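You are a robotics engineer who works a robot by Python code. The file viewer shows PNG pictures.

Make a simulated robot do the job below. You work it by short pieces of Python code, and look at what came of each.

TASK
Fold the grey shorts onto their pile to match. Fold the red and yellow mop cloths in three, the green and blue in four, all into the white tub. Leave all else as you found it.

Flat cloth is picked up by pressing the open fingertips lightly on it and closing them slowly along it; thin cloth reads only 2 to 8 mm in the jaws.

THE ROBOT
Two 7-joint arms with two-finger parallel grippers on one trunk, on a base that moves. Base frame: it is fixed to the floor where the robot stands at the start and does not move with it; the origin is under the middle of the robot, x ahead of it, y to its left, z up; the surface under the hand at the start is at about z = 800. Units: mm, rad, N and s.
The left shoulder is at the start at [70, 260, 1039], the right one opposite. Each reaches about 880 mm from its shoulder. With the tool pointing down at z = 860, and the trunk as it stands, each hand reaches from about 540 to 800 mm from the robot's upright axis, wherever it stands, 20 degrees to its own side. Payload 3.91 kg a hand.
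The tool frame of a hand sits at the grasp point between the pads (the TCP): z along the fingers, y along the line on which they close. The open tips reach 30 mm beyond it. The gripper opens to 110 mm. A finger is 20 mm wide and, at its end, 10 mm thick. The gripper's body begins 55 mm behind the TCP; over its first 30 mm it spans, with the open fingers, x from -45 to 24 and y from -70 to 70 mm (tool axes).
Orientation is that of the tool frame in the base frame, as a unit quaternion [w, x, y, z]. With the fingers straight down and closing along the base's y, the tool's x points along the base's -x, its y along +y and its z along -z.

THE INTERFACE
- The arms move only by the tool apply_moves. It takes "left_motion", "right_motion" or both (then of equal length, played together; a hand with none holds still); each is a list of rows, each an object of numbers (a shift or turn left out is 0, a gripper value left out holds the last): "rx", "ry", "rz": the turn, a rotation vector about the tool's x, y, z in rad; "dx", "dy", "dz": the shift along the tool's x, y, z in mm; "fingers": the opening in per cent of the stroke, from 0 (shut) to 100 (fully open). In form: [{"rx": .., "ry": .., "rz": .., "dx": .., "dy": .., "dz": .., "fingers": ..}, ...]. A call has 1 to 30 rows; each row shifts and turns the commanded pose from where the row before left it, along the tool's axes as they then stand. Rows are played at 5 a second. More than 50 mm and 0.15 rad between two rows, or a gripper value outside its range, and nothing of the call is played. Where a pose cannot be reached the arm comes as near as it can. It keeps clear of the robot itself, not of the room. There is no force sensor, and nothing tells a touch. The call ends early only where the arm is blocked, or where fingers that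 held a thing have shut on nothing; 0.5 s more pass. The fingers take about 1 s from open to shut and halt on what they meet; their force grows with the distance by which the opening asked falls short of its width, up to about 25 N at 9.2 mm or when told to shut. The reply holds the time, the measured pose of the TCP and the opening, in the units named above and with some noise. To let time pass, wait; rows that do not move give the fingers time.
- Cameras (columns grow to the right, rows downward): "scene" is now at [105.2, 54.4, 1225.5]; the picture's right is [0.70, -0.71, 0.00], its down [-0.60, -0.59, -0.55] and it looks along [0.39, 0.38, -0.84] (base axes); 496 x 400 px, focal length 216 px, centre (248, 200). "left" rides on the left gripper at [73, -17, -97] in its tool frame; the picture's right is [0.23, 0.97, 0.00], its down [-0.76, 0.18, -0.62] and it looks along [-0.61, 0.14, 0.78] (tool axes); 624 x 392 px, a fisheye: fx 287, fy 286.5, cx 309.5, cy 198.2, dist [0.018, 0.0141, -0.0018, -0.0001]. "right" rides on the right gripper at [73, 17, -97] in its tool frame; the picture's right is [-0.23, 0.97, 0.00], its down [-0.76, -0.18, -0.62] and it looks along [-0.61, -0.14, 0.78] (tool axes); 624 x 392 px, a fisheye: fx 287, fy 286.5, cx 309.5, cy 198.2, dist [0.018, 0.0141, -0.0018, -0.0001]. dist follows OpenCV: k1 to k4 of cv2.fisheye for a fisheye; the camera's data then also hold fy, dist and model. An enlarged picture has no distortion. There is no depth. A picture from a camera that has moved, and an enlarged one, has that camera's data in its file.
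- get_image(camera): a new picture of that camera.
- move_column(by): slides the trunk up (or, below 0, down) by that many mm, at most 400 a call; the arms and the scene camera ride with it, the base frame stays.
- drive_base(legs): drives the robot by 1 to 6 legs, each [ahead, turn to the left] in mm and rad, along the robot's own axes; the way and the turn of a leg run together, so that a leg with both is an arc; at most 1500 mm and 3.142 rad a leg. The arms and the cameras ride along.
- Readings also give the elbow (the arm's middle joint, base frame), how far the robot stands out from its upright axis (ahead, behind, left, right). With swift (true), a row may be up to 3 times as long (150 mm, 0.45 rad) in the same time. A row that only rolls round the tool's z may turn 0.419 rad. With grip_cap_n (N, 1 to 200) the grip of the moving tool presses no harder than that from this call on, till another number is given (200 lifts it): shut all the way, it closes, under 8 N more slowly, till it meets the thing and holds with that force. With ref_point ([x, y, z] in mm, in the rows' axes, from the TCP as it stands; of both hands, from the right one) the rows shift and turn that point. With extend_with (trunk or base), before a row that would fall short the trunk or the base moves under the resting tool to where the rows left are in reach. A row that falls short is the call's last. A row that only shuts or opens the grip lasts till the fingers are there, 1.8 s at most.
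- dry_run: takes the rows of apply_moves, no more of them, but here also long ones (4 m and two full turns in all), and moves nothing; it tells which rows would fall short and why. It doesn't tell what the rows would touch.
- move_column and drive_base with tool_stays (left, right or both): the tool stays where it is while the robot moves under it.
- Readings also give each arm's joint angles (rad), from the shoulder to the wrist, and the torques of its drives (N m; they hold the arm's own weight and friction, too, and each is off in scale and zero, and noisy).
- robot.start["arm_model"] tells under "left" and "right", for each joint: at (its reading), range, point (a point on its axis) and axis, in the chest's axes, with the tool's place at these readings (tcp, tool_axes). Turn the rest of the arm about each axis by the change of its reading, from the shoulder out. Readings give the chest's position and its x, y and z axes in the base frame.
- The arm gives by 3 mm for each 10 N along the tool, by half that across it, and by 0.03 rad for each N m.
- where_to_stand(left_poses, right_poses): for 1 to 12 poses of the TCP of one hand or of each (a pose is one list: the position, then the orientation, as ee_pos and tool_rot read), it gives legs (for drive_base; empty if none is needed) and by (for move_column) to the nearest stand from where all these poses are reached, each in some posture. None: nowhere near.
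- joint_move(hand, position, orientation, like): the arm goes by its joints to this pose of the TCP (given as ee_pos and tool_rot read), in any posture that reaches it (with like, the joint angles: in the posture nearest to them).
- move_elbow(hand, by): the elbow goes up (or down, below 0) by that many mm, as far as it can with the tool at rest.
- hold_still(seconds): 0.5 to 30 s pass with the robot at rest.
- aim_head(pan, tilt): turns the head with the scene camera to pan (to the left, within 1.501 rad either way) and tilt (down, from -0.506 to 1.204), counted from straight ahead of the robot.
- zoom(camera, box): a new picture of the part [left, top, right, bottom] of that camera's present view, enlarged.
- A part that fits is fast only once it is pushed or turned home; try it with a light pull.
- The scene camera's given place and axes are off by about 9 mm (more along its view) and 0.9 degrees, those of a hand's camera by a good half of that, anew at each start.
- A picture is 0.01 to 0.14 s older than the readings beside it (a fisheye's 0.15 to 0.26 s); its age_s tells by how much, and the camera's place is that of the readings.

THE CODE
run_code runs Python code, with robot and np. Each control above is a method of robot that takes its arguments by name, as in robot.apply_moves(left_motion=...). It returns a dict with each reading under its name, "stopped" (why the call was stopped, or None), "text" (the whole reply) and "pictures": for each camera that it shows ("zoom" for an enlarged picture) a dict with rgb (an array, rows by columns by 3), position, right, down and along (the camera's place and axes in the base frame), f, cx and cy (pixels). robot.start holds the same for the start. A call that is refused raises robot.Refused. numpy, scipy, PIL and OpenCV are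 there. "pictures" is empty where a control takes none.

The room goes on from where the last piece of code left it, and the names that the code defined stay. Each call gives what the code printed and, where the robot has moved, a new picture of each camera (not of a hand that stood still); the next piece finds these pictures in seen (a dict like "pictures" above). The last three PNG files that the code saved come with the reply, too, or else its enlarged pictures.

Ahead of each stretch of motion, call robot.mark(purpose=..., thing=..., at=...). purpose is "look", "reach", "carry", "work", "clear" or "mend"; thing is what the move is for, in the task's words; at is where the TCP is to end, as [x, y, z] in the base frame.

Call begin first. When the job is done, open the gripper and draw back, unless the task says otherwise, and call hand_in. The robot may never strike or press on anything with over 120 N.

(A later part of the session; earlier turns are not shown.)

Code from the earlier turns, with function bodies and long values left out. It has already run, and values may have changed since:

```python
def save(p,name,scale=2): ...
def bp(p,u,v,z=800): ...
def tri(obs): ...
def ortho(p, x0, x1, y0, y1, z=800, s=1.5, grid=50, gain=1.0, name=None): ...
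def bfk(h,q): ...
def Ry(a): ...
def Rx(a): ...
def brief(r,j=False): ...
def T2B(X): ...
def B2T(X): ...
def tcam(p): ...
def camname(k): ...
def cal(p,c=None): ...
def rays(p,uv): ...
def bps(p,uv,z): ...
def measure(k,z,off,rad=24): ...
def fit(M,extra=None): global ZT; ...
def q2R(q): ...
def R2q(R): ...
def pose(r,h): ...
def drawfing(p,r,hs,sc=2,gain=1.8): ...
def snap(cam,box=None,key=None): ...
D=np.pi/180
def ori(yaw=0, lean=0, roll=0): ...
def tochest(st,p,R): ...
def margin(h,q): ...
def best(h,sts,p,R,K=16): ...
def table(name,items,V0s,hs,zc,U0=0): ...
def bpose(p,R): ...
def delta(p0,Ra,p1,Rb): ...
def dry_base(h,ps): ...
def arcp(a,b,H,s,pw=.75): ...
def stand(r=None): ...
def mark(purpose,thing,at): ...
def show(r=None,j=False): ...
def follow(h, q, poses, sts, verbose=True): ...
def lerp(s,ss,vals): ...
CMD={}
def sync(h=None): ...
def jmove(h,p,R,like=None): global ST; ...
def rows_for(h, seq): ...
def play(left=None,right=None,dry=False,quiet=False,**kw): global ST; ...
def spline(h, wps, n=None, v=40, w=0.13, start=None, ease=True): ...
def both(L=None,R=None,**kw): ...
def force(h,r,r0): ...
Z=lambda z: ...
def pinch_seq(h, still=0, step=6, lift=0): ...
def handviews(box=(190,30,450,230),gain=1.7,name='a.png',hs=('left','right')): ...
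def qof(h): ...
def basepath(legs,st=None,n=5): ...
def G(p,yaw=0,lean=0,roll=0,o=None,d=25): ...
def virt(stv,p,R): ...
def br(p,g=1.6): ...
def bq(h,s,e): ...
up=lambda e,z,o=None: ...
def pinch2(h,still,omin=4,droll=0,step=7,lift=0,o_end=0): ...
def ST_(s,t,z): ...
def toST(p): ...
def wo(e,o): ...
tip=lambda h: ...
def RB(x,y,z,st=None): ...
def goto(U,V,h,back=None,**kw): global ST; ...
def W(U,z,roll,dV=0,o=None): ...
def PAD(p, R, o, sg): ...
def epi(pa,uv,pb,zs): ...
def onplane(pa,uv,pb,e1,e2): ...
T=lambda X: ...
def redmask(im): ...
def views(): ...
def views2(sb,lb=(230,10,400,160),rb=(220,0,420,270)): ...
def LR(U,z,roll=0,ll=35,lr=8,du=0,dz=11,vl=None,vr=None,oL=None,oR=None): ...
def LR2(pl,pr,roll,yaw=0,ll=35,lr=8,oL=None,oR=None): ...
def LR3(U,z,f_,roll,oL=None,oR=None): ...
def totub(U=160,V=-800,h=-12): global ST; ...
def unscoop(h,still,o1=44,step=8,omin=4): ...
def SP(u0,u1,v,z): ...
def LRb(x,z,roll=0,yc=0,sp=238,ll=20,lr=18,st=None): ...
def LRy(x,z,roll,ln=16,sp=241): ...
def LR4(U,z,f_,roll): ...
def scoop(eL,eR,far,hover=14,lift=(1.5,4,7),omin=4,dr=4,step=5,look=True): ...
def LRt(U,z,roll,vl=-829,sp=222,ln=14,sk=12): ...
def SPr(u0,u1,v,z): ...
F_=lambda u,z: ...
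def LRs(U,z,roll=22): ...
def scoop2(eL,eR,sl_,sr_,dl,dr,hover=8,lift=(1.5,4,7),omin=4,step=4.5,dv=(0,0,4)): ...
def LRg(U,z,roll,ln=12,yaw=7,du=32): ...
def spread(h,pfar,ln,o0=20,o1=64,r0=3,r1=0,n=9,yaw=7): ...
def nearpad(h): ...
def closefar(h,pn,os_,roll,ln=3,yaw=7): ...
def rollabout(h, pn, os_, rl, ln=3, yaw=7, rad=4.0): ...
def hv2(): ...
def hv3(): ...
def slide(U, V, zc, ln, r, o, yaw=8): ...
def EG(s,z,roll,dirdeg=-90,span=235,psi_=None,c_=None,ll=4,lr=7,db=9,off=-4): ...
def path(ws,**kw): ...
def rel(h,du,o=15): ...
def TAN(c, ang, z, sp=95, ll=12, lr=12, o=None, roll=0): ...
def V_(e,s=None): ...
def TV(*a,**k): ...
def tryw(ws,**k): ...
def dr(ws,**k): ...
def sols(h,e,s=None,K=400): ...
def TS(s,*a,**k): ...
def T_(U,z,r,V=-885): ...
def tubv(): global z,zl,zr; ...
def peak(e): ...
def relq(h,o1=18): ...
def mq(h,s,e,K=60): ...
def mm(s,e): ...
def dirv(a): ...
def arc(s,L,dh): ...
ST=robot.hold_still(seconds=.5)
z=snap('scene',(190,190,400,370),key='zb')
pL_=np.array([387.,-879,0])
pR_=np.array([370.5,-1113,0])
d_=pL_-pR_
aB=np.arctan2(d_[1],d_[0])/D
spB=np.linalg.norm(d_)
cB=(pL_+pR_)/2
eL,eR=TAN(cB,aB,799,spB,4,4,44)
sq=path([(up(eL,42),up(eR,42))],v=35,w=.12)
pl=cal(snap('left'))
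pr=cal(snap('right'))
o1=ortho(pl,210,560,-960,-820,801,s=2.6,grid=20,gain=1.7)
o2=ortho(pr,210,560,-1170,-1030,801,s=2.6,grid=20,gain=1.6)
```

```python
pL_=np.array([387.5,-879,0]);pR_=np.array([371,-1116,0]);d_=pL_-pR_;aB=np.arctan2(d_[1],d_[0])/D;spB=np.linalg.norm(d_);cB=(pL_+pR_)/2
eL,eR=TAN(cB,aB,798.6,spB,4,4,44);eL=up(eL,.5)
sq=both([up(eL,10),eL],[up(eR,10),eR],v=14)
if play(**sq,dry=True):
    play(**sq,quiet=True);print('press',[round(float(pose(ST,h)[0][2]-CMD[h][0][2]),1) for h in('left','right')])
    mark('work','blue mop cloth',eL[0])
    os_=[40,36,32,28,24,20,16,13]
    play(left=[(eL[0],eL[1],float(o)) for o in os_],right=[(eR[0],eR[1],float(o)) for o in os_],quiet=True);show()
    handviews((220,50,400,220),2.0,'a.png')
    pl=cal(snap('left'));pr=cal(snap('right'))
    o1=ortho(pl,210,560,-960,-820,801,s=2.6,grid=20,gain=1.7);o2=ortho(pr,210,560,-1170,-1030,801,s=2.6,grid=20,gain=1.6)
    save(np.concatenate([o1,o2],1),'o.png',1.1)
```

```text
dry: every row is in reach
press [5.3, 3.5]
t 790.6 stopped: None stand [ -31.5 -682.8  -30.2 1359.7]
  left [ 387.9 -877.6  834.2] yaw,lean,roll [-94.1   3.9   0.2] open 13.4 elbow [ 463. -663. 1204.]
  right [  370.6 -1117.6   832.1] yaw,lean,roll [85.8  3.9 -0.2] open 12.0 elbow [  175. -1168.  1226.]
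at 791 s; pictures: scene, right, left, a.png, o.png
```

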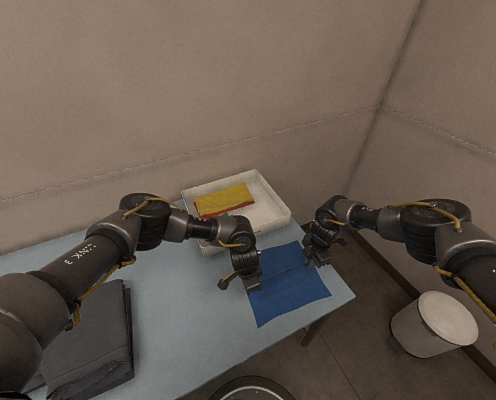

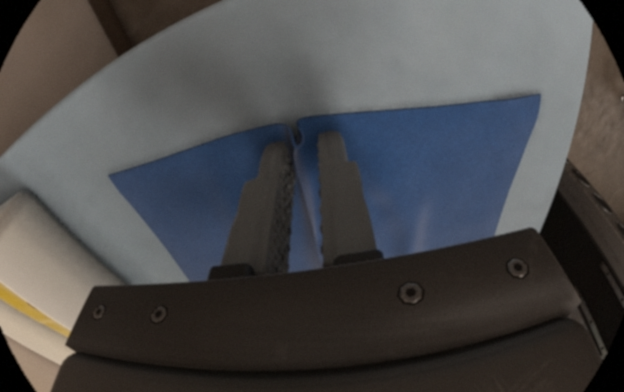

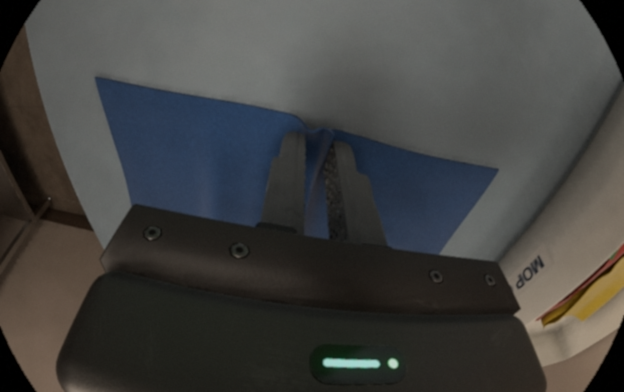

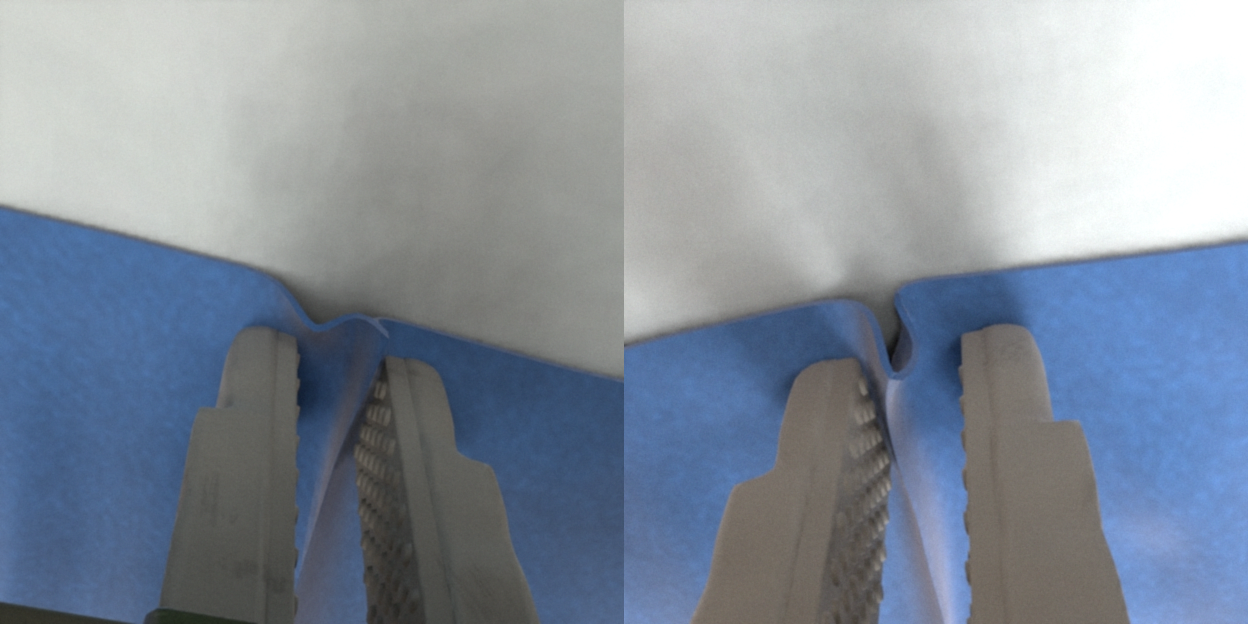

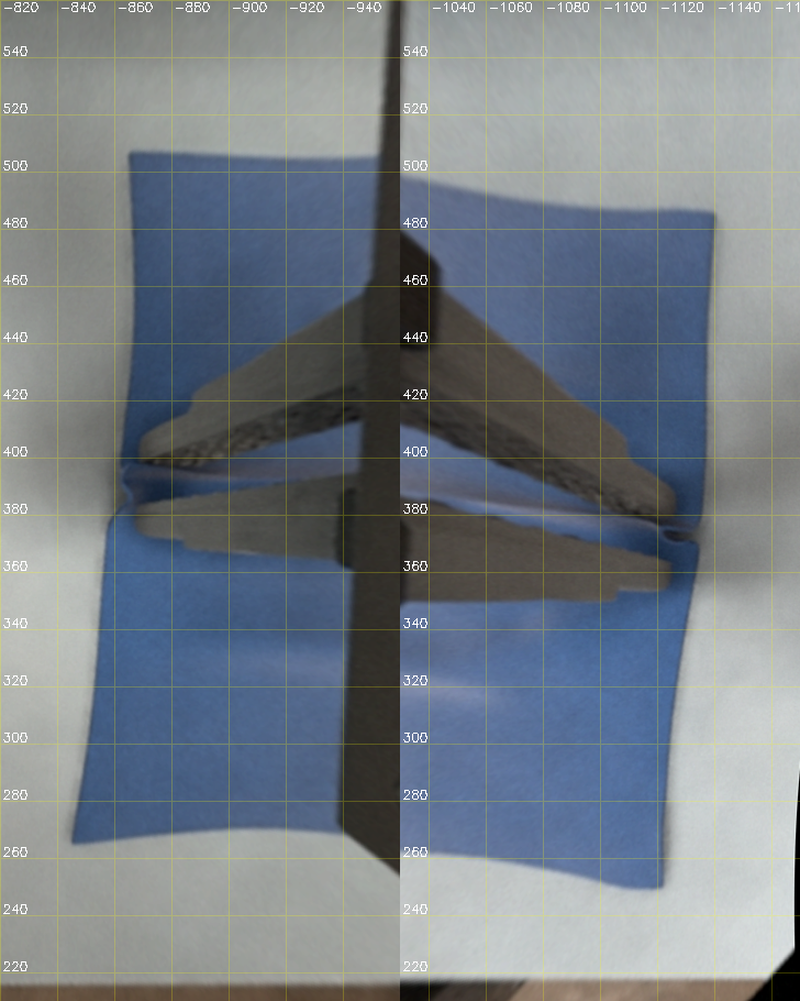

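```python
zl=snap('left',(280,105,360,215),key='zl');save(br(zl,2.4),'a.png',1.5)
z=snap('scene',(235,250,325,300));save(br(z,1.6),'c.png',2)
```

```text
at 791 s; pictures: a.png, c.png
```

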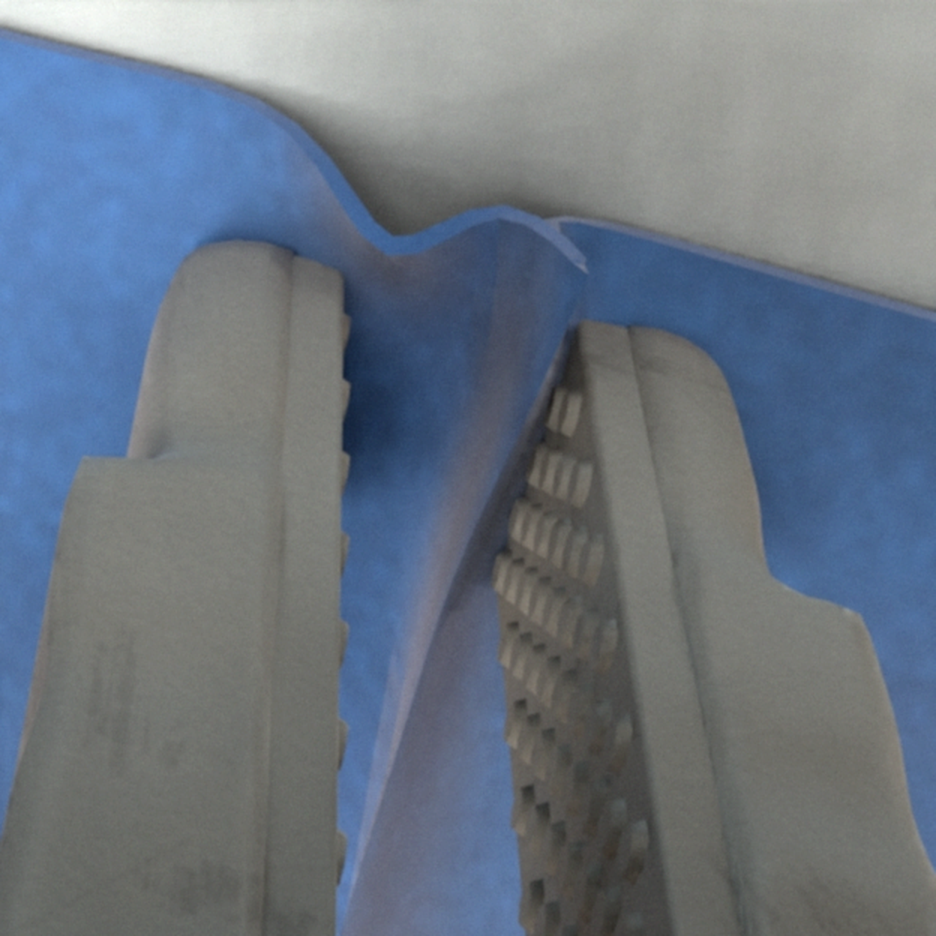

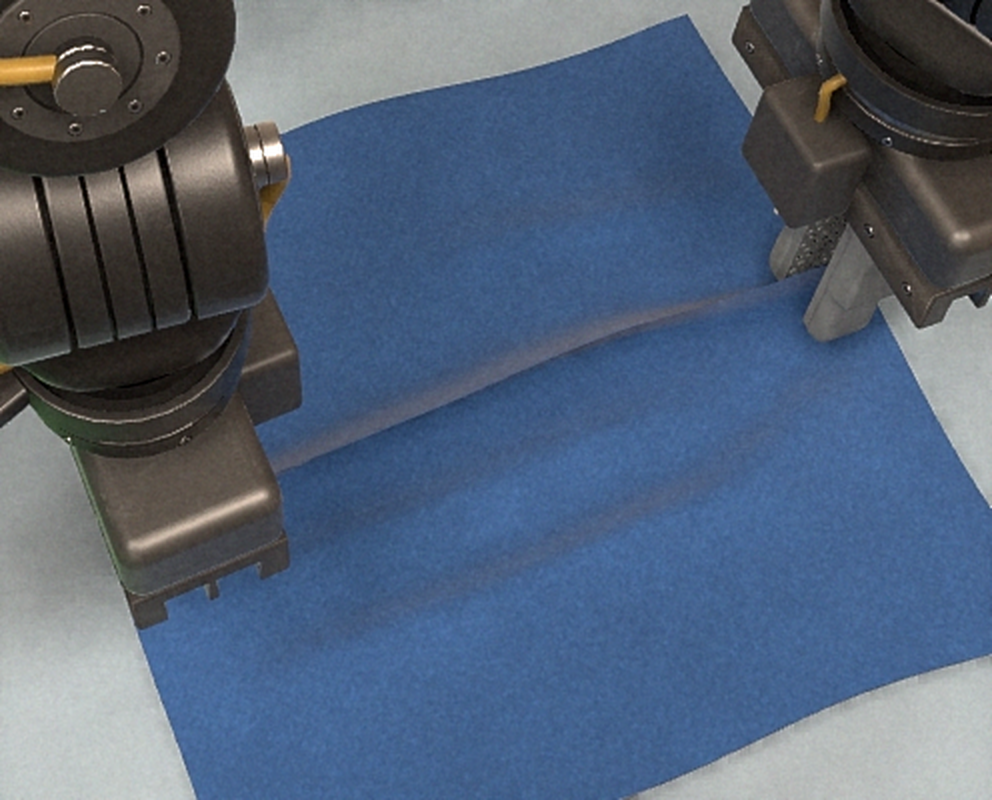

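```python
sl=[up(eL,dz,float(o)) for o,dz in((13,3),(9.5,5.5),(6,6.2),(2,6.5),(0,7),(0,7))];sr=[up(eR,dz,float(o)) for o,dz in((13,1),(9.5,2),(6,3),(2,3.5),(0,4),(0,4))]
play(left=sl,right=sr,quiet=True);show()
i0=np.concatenate([br(snap(h,(230,60,390,220)),2.0) for h in('left','right')],1)
if min(ST['left_opening'],ST['right_opening'])>1:
    play(**path([TAN(cB,aB,850,spB,4,4)],v=16),quiet=True);show()
i1=np.concatenate([br(snap(h,(170,20,450,240)),2.0) for h in('left','right')],1);save(np.concatenate([i0,i1],0),'a.png',.9)
```

```text
t 792.3 stopped: None stand [ -29.9 -683.8  -30.2 1359.6]
  left [ 387.3 -876.9  836.2] yaw,lean,roll [-94.1   4.    0.3] open 2.6 elbow [ 465. -661. 1205.]
  right [  370.4 -1117.9   832.9] yaw,lean,roll [85.8  4.2 -0.1] open 2.6 elbow [  174. -1170.  1227.]
t 793.7 stopped: None stand [ -29.8 -683.9  -30.2 1359.8]
  left [ 388.  -876.6  880.4] yaw,lean,roll [-94.1   3.9  -0.1] open 2.6 elbow [ 478. -658. 1230.]
  right [  370.3 -1118.1   880.6] yaw,lean,roll [85.8  4.1 -0.1] open 2.6 elbow [  170. -1191.  1261.]
at 794 s; pictures: scene, right, left, a.png
```

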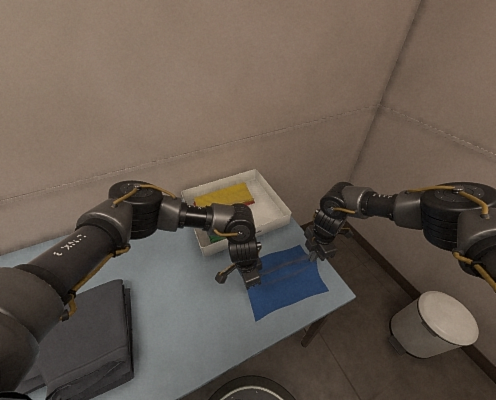

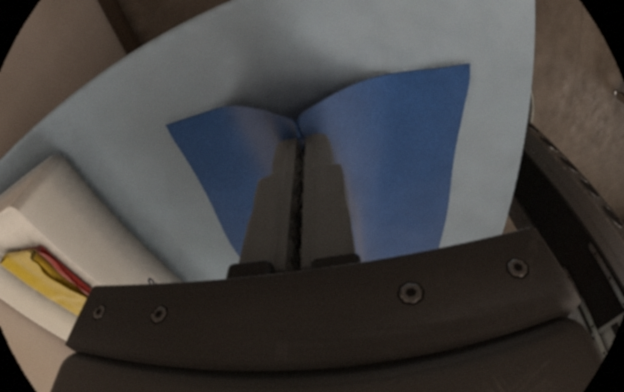

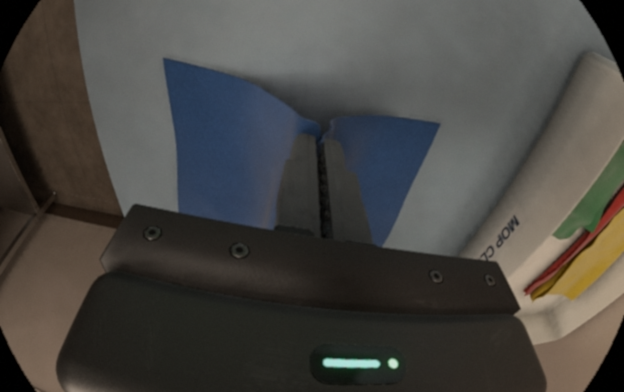

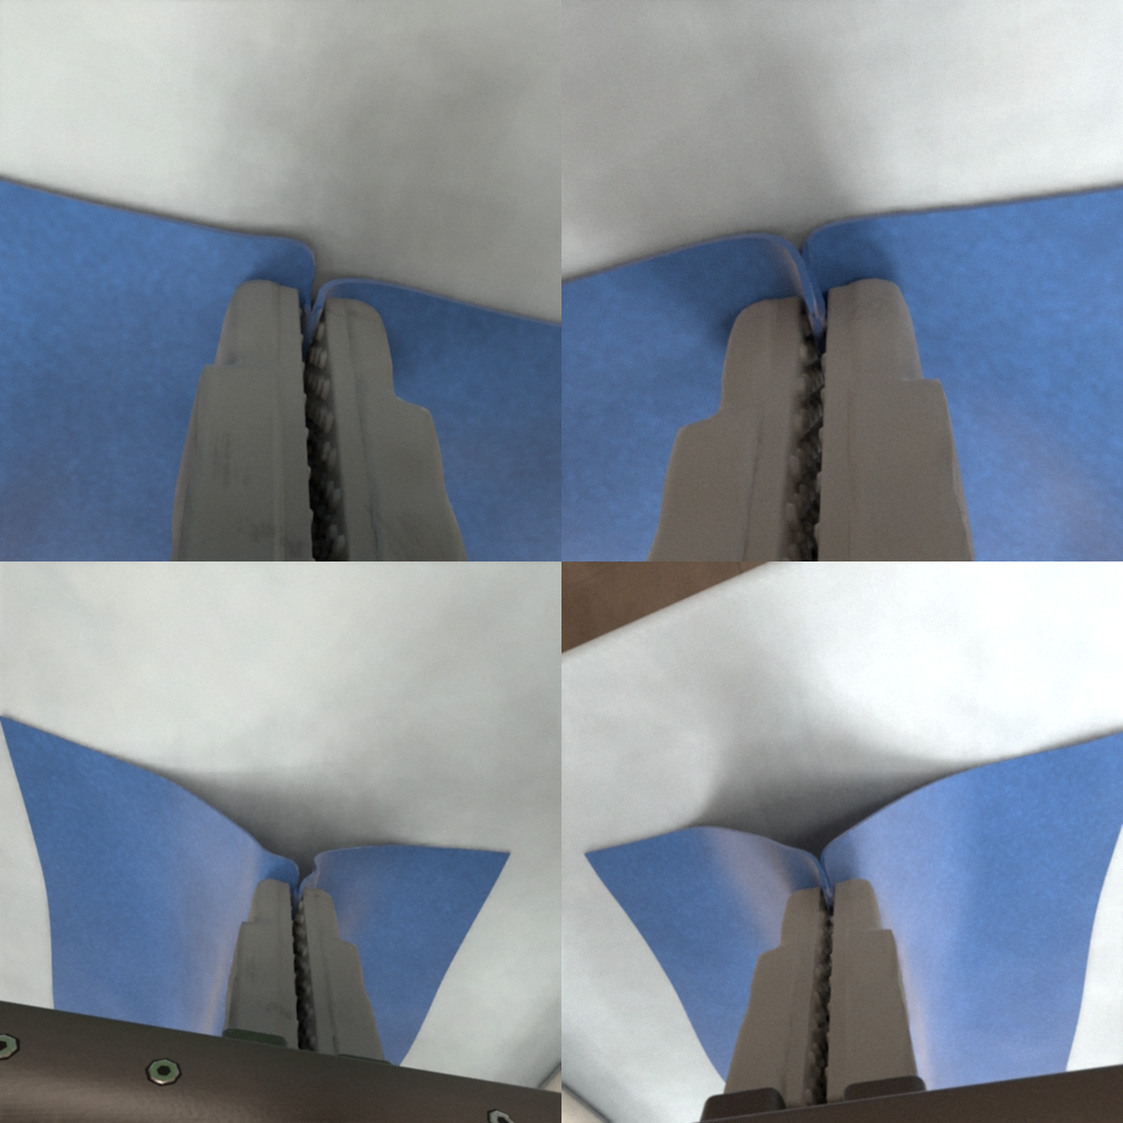

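```python
aS=86.;nS=dirv(aS-90);cS=np.array([428.,-888])
def B_(s,z,r,sp=None):return TAN(cS+nS*s,aS,z,sp or spB+1,4,4,roll=r)
upw=[TAN(cB[:2]+[10,8],aB,915,spB,4,4,roll=6),TAN(cB[:2]+[55,55],aB,938,spB+1,4,4,roll=18),B_(58,936,32)]
for rl in(45,42,38,34):
    dn=[B_(48,919,34),B_(22,903,(34+rl)/2),B_(-22,858,rl),B_(-54,811,rl)]
    if tryw(upw+dn,v=30,w=.12):break
print(rl)
if tryw(upw,v=30,w=.1):play(**path(upw,v=30,w=.1),quiet=True);show()
zl=snap('left',(150,0,470,260),key='zl');zr=snap('right',(150,0,470,260),key='zr');save(np.concatenate([br(zl,1.8),br(zr,1.6)],1),'a.png',1.2)
z=snap('scene',(170,190,330,330));save(br(z,1.4),'c.png',1.5)
```

```text
16 left hand would fall short: row 12, 13, 14, 16 (row 12: joint 3, 5 at its end (1 is at the shoulder); short by 27.0 mm and 0.052 rad; another posture of the arm reaches t
15 left hand would fall short: row 11, 12, 13, 15 (row 11: joint 3, 5 at its end (1 is at the shoulder); short by 5.0 mm and 0.017 rad; another posture of the arm reaches th
15 left hand would fall short: row 13 (row 13: joint 3, 5 at its end (1 is at the shoulder); short by 10.0 mm and 0.017 rad; another posture of the arm reaches the last pose
15 every row is in reach
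34
9 every row is in reach
t 796.2 stopped: None stand [ -29.8 -683.8  -30.2 1359.6]
  left [ 478.2 -770.2  961.8] yaw,lean,roll [-94.1   3.9  32. ] open 2.6 elbow [ 507. -649. 1331.]
  right [  461.4 -1011.5   961.8] yaw,lean,roll [ 85.8   3.9 -31.7] open 2.4 elbow [  174. -1191.  1272.]
at 799 s; pictures: scene, right, left, a.png, c.png
```

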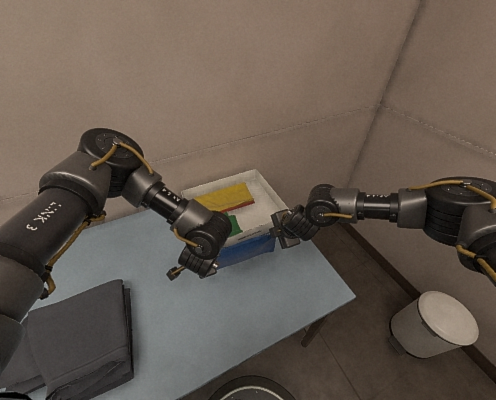

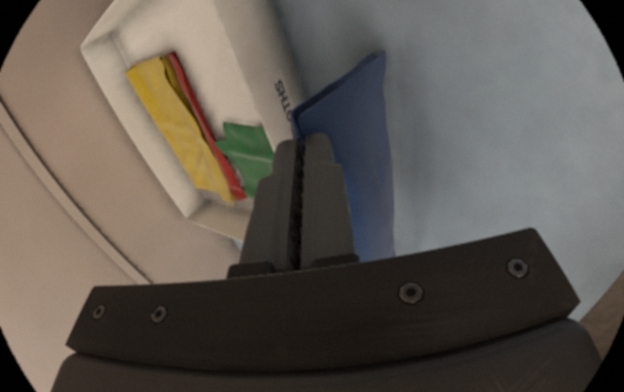

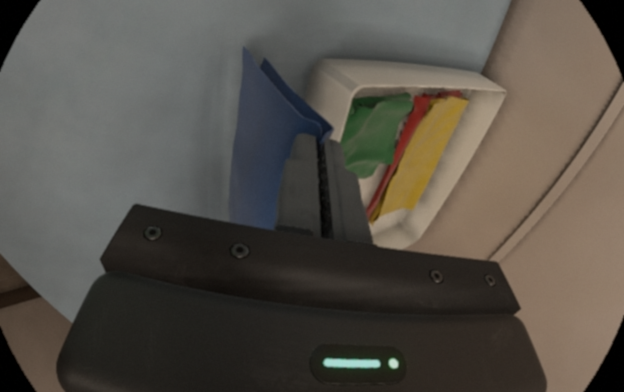

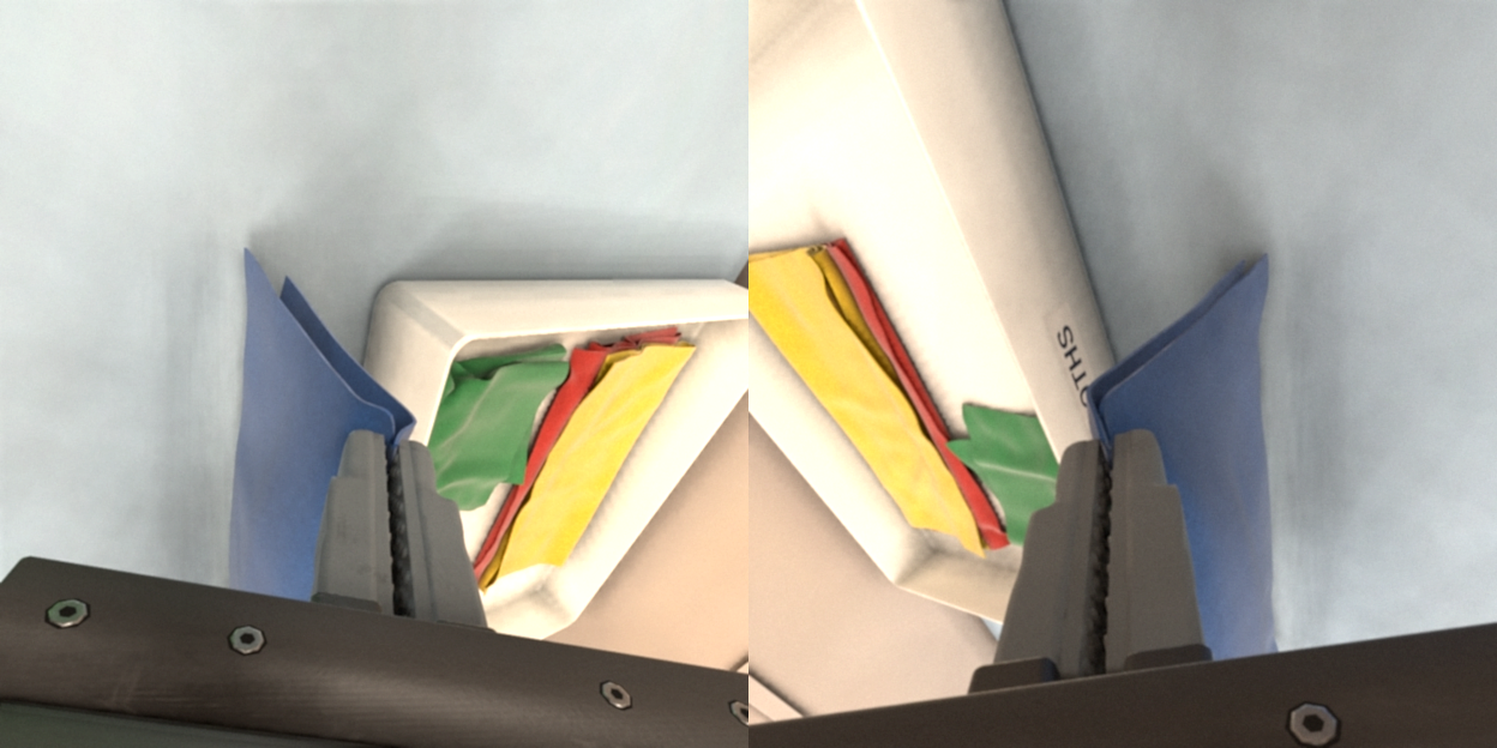

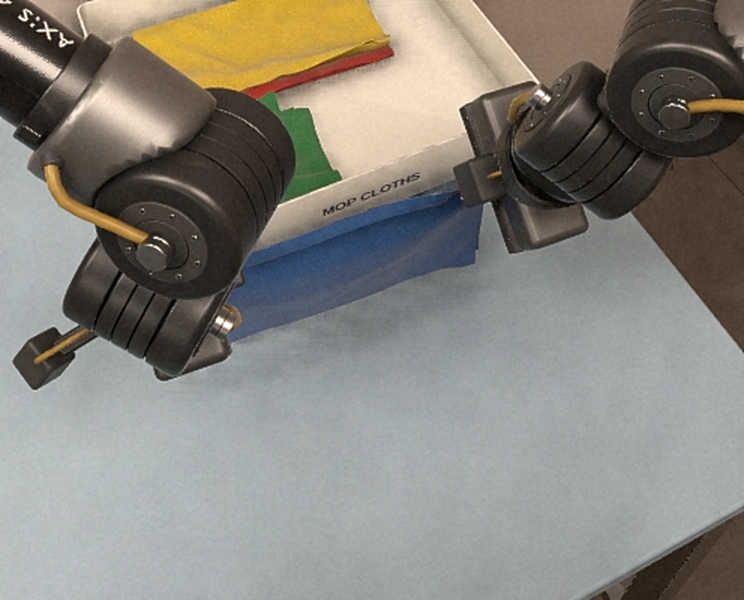

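```python
cl,cr,cs=cal(zl),cal(zr),cal(z)
X,e=tri([(cr,(1268-748.8)/1.2,253/1.2),(cs,477/1.5,263/1.5)]);print(np.round(X,1),e,tip('right'))
for nm,c,(u,v) in[('L near',cl,(245,248)),('L far',cl,(287,277)),('R near',cr,(1268-748.8,253)),('R far',cr,(1243-748.8,261))]:
    print(nm,np.round(bp(c,u/1.2,v/1.2,X[2]),1))
print(tip('left'))
```

```text
[  477.9 -1024.8   809.4] [array([ 5.1, -2.5]), array([-1. , -1.5])] [  477.53768584 -1011.04213513   936.        ]
L near [ 501.8 -751.   809.4]
L far [ 521.3 -762.1  809.4]
R near [  480.4 -1024.1   809.4]
R far [  490.9 -1022.8   809.4]
[ 494.17974399 -773.04961582  936.        ]
at 799 s; pictures: none, as the robot has not moved
```

```python
for rl in(38,36,34,30):
    dn1=[B_(50,926,33),B_(32,918,33),B_(8,900,33),B_(-20,866,34)];dn2=[B_(-42,835,rl),B_(-58,811,rl)]
    if tryw(dn1+dn2,v=13,w=.1):break
play(**path(dn1,v=13,w=.1),quiet=True);show()
zl=snap('left',(200,20,480,240),key='zl');zr=snap('right',(150,20,430,240),key='zr');save(np.concatenate([br(zl,1.8),br(zr,1.6)],1),'a.png',1.2)
```

```text
17 left hand would fall short: row 14 (row 14: joint 3, 5 at its end (1 is at the shoulder); short by 12.0 mm and 0.017 rad; another posture of the arm reaches the last pose
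17 every row is in reach
t 807.3 stopped: None stand [ -29.6 -683.7  -30.2 1359.9]
  left [ 399.6 -764.3  891.2] yaw,lean,roll [-94.3   3.9  33.9] open 2.6 elbow [ 437. -738. 1265.]
  right [  382.8 -1006.2   891.1] yaw,lean,roll [ 85.8   4.1 -33.9] open 2.4 elbow [  123. -1215.  1217.]
at 809 s; pictures: scene, right, left, a.png
```

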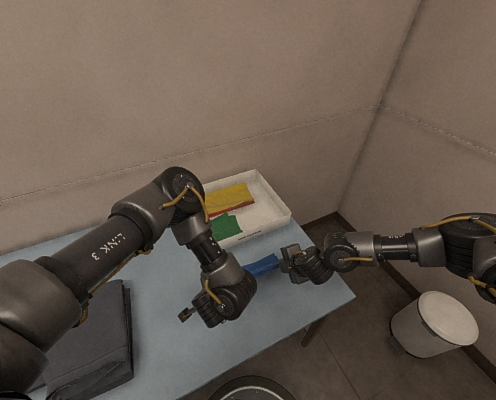

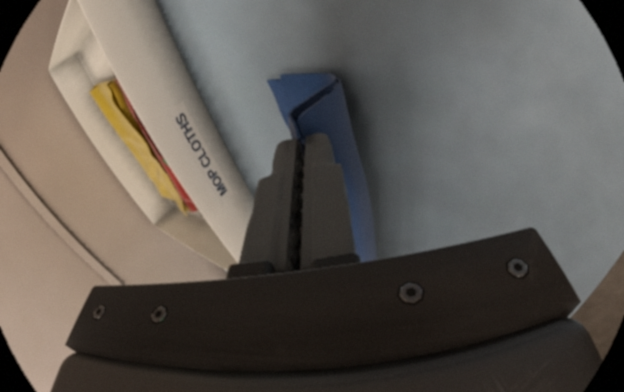

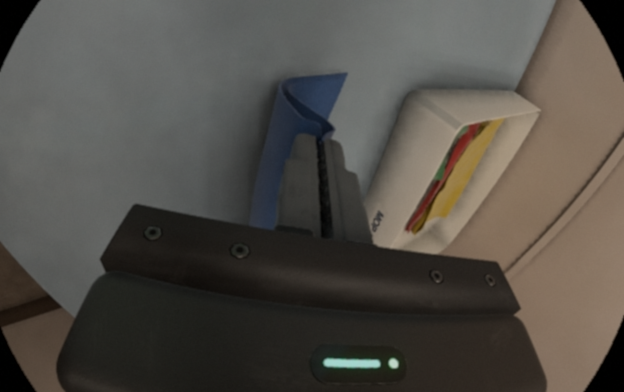

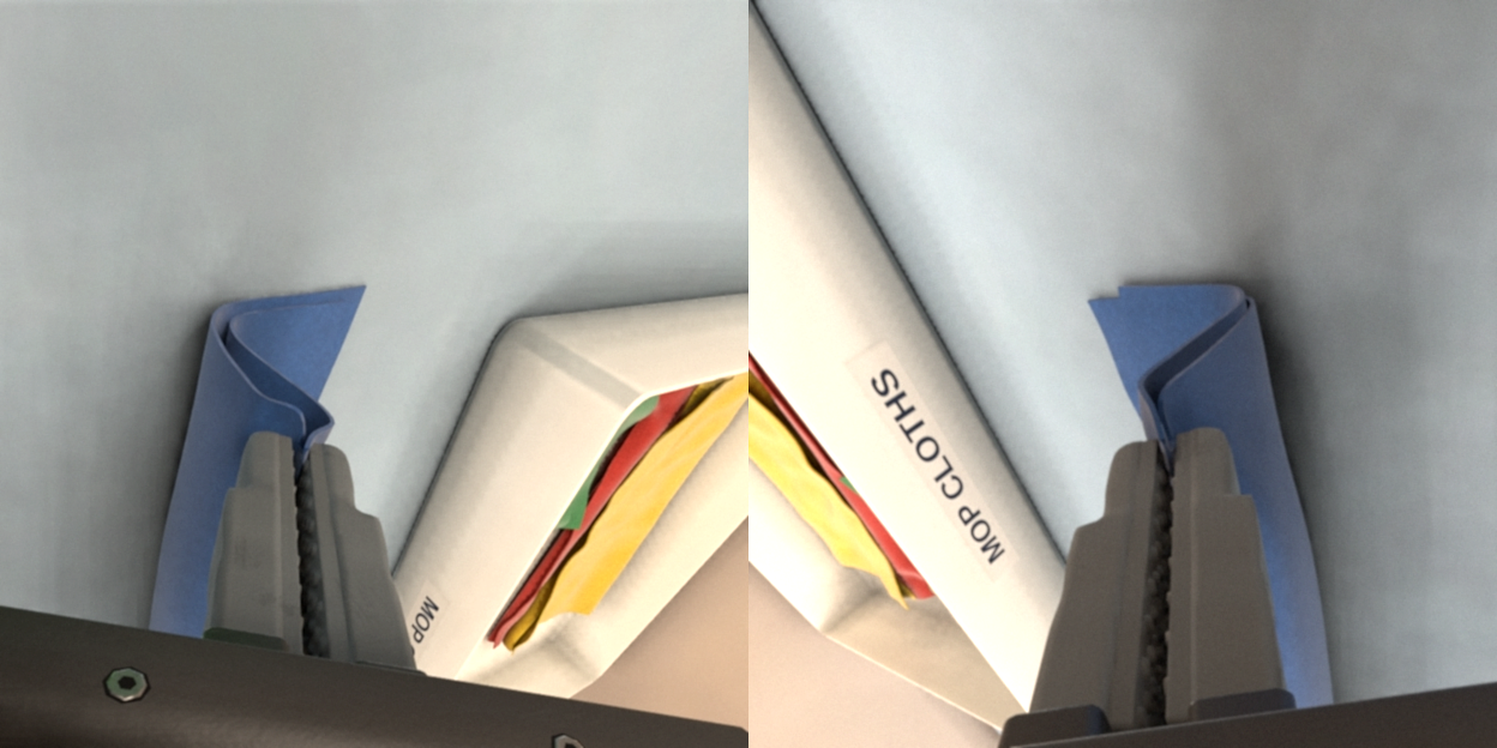

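```python
show(j=True)
import inspect
print(cS,nS,aS,spB)
```

```text
t 807.3 stopped: None stand [ -29.6 -683.7  -30.2 1359.9]
  left [ 399.6 -764.3  891.2] yaw,lean,roll [-94.3   3.9  33.9] open 2.6 elbow [ 437. -738. 1265.]
     q [1.379, -0.141, -2.48, 1.962, -1.395, -0.843, 2.815] tau [18.25, -0.99, 4.48, 2.38, -0.89, -0.18, -0.05]
  right [  382.8 -1006.2   891.1] yaw,lean,roll [ 85.8   4.1 -33.9] open 2.4 elbow [  123. -1215.  1217.]
     q [1.194, 0.401, -1.953, 1.728, -0.478, -0.737, 0.468] tau [21.29, -0.12, 6.44, 3.01, 0.82, -0.34, -0.13]
[ 428. -888.] [ 0.99756405 -0.06975647] 86.0 237.57367278383353
at 809 s; pictures: none, as the robot has not moved
```

```python
dn2=[B_(-42,835,36),B_(-58,811,36)]
print(dr(dn2))
handviews((0,0,624,392),1.5,'a.png')
z=snap('scene',(100,120,400,400));save(br(z,1.5),'b.png',1.0)
```

```text
every row is in reach
at 812 s; pictures: scene, a.png, b.png
```

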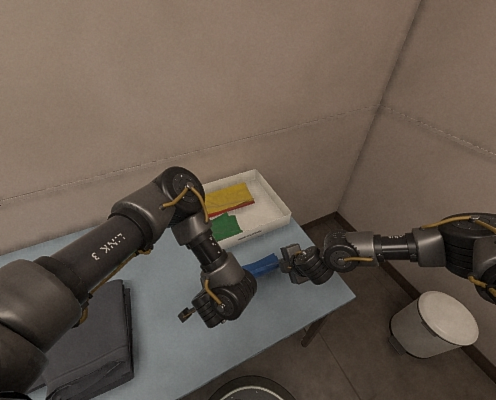

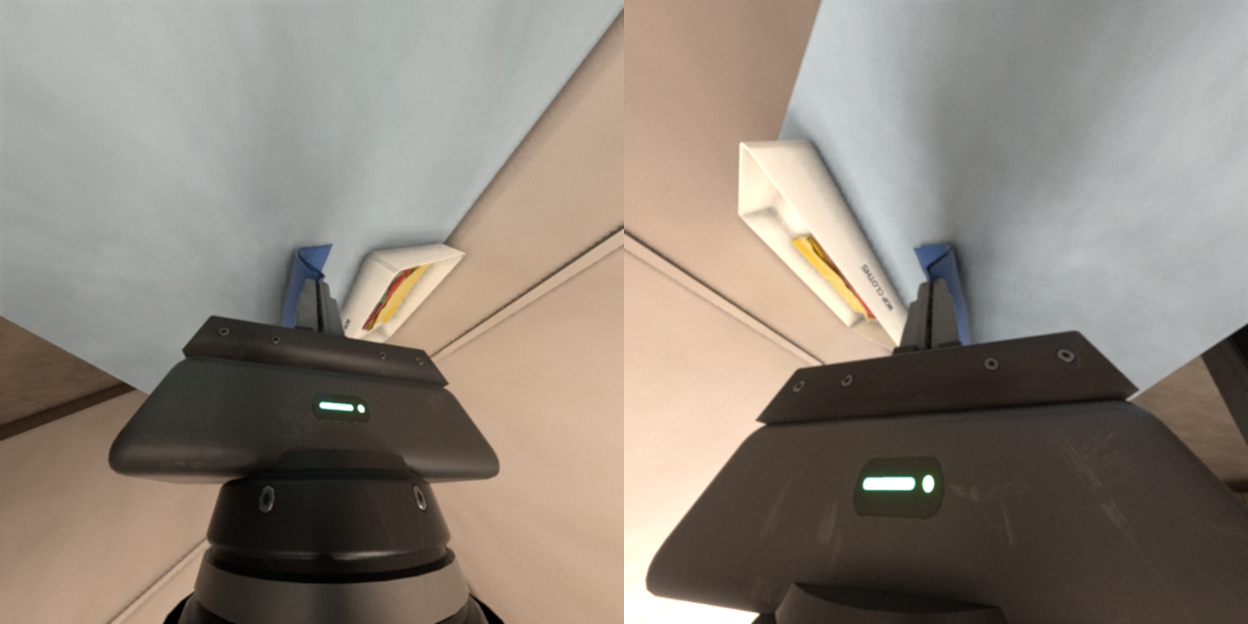

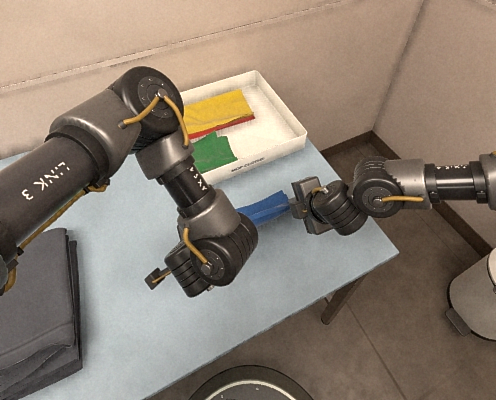

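```python
zl=snap('left',(270,130,370,230),key='zl');zr=snap('right',(260,130,360,230),key='zr')
save(np.concatenate([br(zl,1.7),br(zr,1.5)],1),'a.png',1.2)
print(tip('left'),tip('right'))
for h in ('left','right'):
    print(CMD[h])
```

```text
[ 416.36974807 -767.60861087  866.        ] [  399.72768992 -1005.60113018   866.        ]
(array([ 399.82157033, -764.3536452 ,  890.81054236]), array([[ 0.10849886,  0.82701808,  0.55160592],
       [ 0.99241302, -0.05783074, -0.10849886],
       [-0.05783074,  0.5591929 , -0.82701808]]))
(array([  382.88755425, -1006.52135754,   890.81054236]), array([[-0.03067425, -0.82701808,  0.56133786],
       [-0.99785505,  0.05783074,  0.03067425],
       [-0.05783074, -0.5591929 , -0.82701808]]))
at 812 s; pictures: a.png
```

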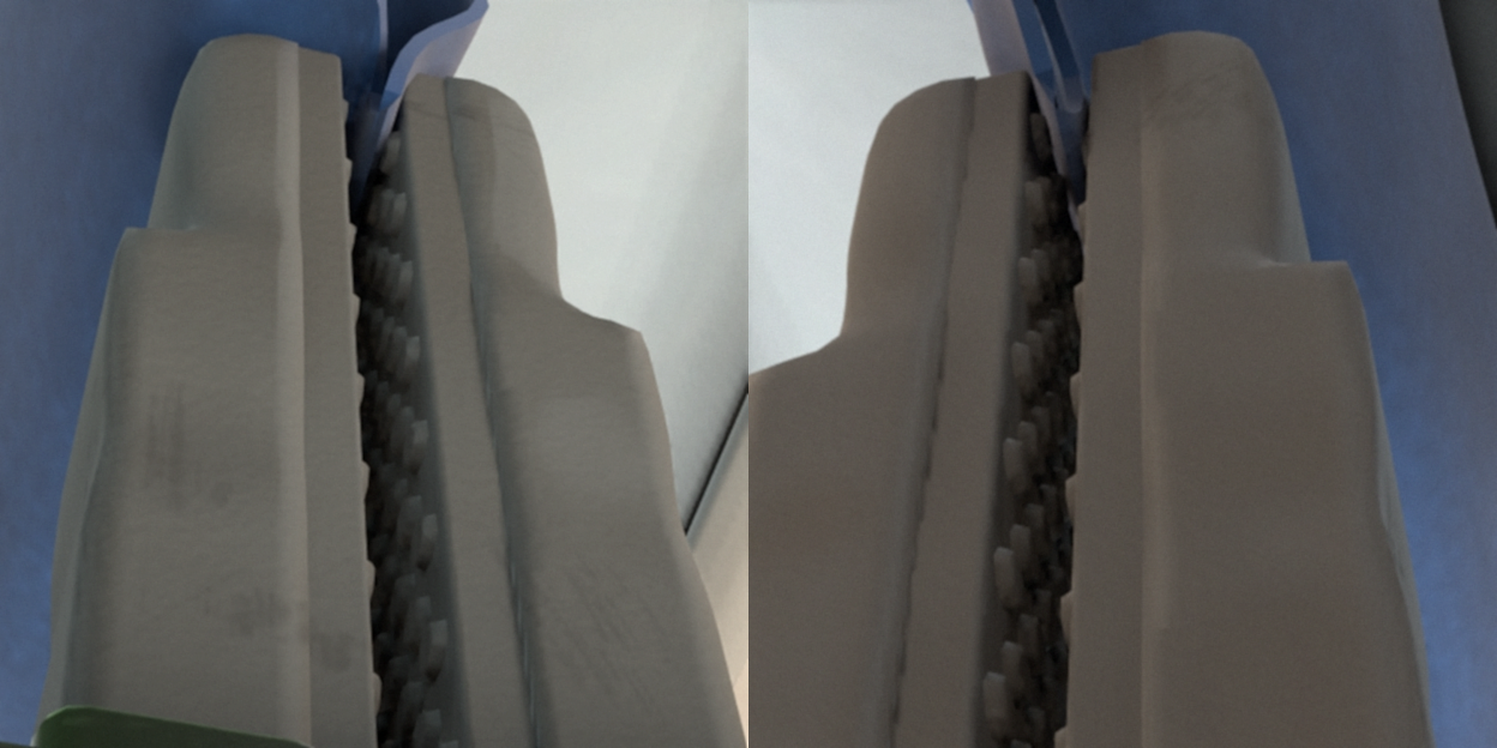

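```python
zl=snap('left',(260,70,370,180),key='zl');zr=snap('right',(260,70,370,180),key='zr')
save(np.concatenate([br(zl,1.7),br(zr,1.5)],1),'a.png',1.2)
```

```text
at 812 s; pictures: a.png
```

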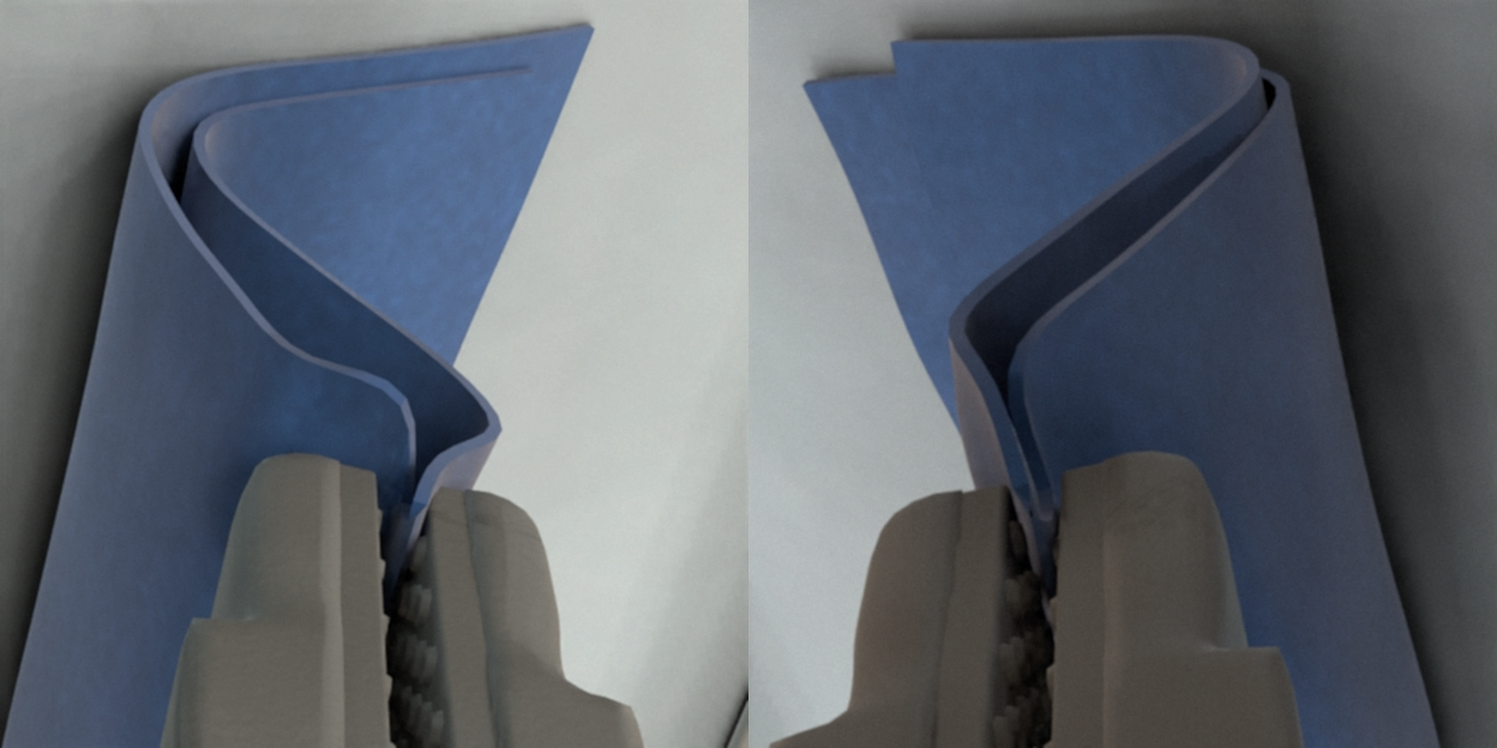

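```python
cl,cr=cal(zl),cal(zr)
print(zl['rgb'].shape)
k=624/748.5
for nm,c,pts in (('L',cl,[(143,125,812),(200,78,801),(592,28,801),(530,68,803)]),('R',cr,[(1290-748,92,812),(1230-748,38,803),(893-748,43,803),(806-748,84,801)])):
    for x,y,zz in pts: print(nm,(x,y),np.round(bp(c,x*k,y*k,zz),1))
dn2=[B_(-44,846,35),B_(-64,824,36),B_(-76,811,36)]
print(dr(dn2))
```

```text
(624, 624, 3)
L (143, 125) [ 424.2 -750.5  812. ]
L (200, 78) [ 436.9 -751.2  801. ]
L (592, 28) [ 489.4 -748.2  801. ]
L (530, 68) [ 479.6 -751.5  803. ]
R (542, 92) [  407.3 -1020.1   812. ]
R (482, 38) [  418.4 -1022.1   803. ]
R (145, 43) [  460.3 -1024.9   803. ]
R (58, 84) [  477.5 -1020.8   801. ]
left hand would fall short: row 3 (row 3: joint 3, 5 at its end (1 is at the shoulder); short by 19.0 mm and 0.017 rad; another posture of the arm reaches the last pose; with extend_with the robot looks for a place from which the rows are in reach)
at 812 s; pictures: scene
```

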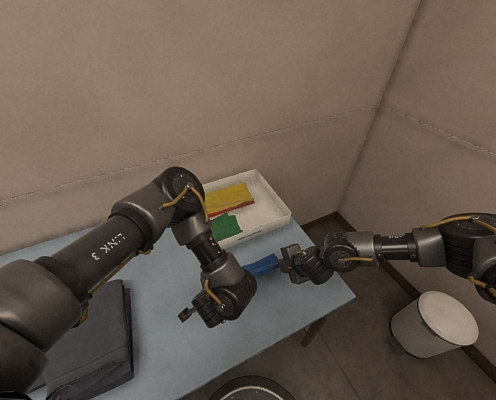

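```python
for s,r in ((-70,36),(-70,33),(-70,30),(-66,34),(-72,28)):
    d=[B_(-42,846,34),B_(-59,824,(34+r)/2),B_(s,811,r)]
    print(s,r,dr(d)[:150])
```

```text
-70 36 left hand would fall short: row 4 (row 4: joint 3, 5 at its end (1 is at the shoulder); short by 11.0 mm and 0.017 rad; another posture of the arm rea
-70 33 every row is in reach
-70 30 every row is in reach
-66 34 every row is in reach
-72 28 every row is in reach
at 812 s; pictures: scene
```

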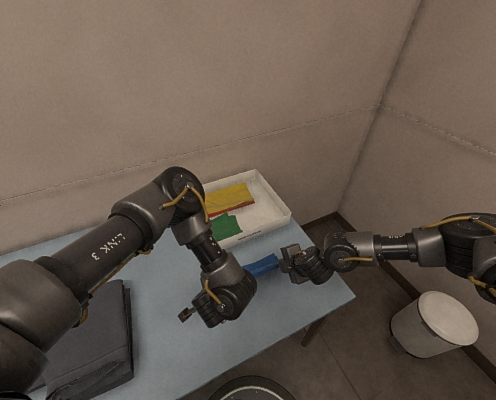

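```python
d=[B_(-42,846,34),B_(-59,824,33.5),B_(-70,811,33)]
mark('work','blue mop cloth',d[-1][0][0])
play(**path(d,v=22,w=.1))
zl=snap('left',(255,65,385,195),key='zl');zr=snap('right',(245,65,375,195),key='zr')
save(np.concatenate([br(zl,1.7),br(zr,1.5)],1),'a.png',1.2)
```

```text
t 813.8 stopped: None stand [ -29.8 -683.8  -30.2 1360.8]
  left [ 350.1 -761.2  836.6] yaw,lean,roll [-94.    4.3  33.2] open 2.6 elbow [ 395. -751. 1206.]
  right [  333.3 -1003.1   836.6] yaw,lean,roll [ 85.9   3.8 -33.1] open 2.4 elbow [   96. -1215.  1183.]
at 814 s; pictures: scene, right, left, a.png
```

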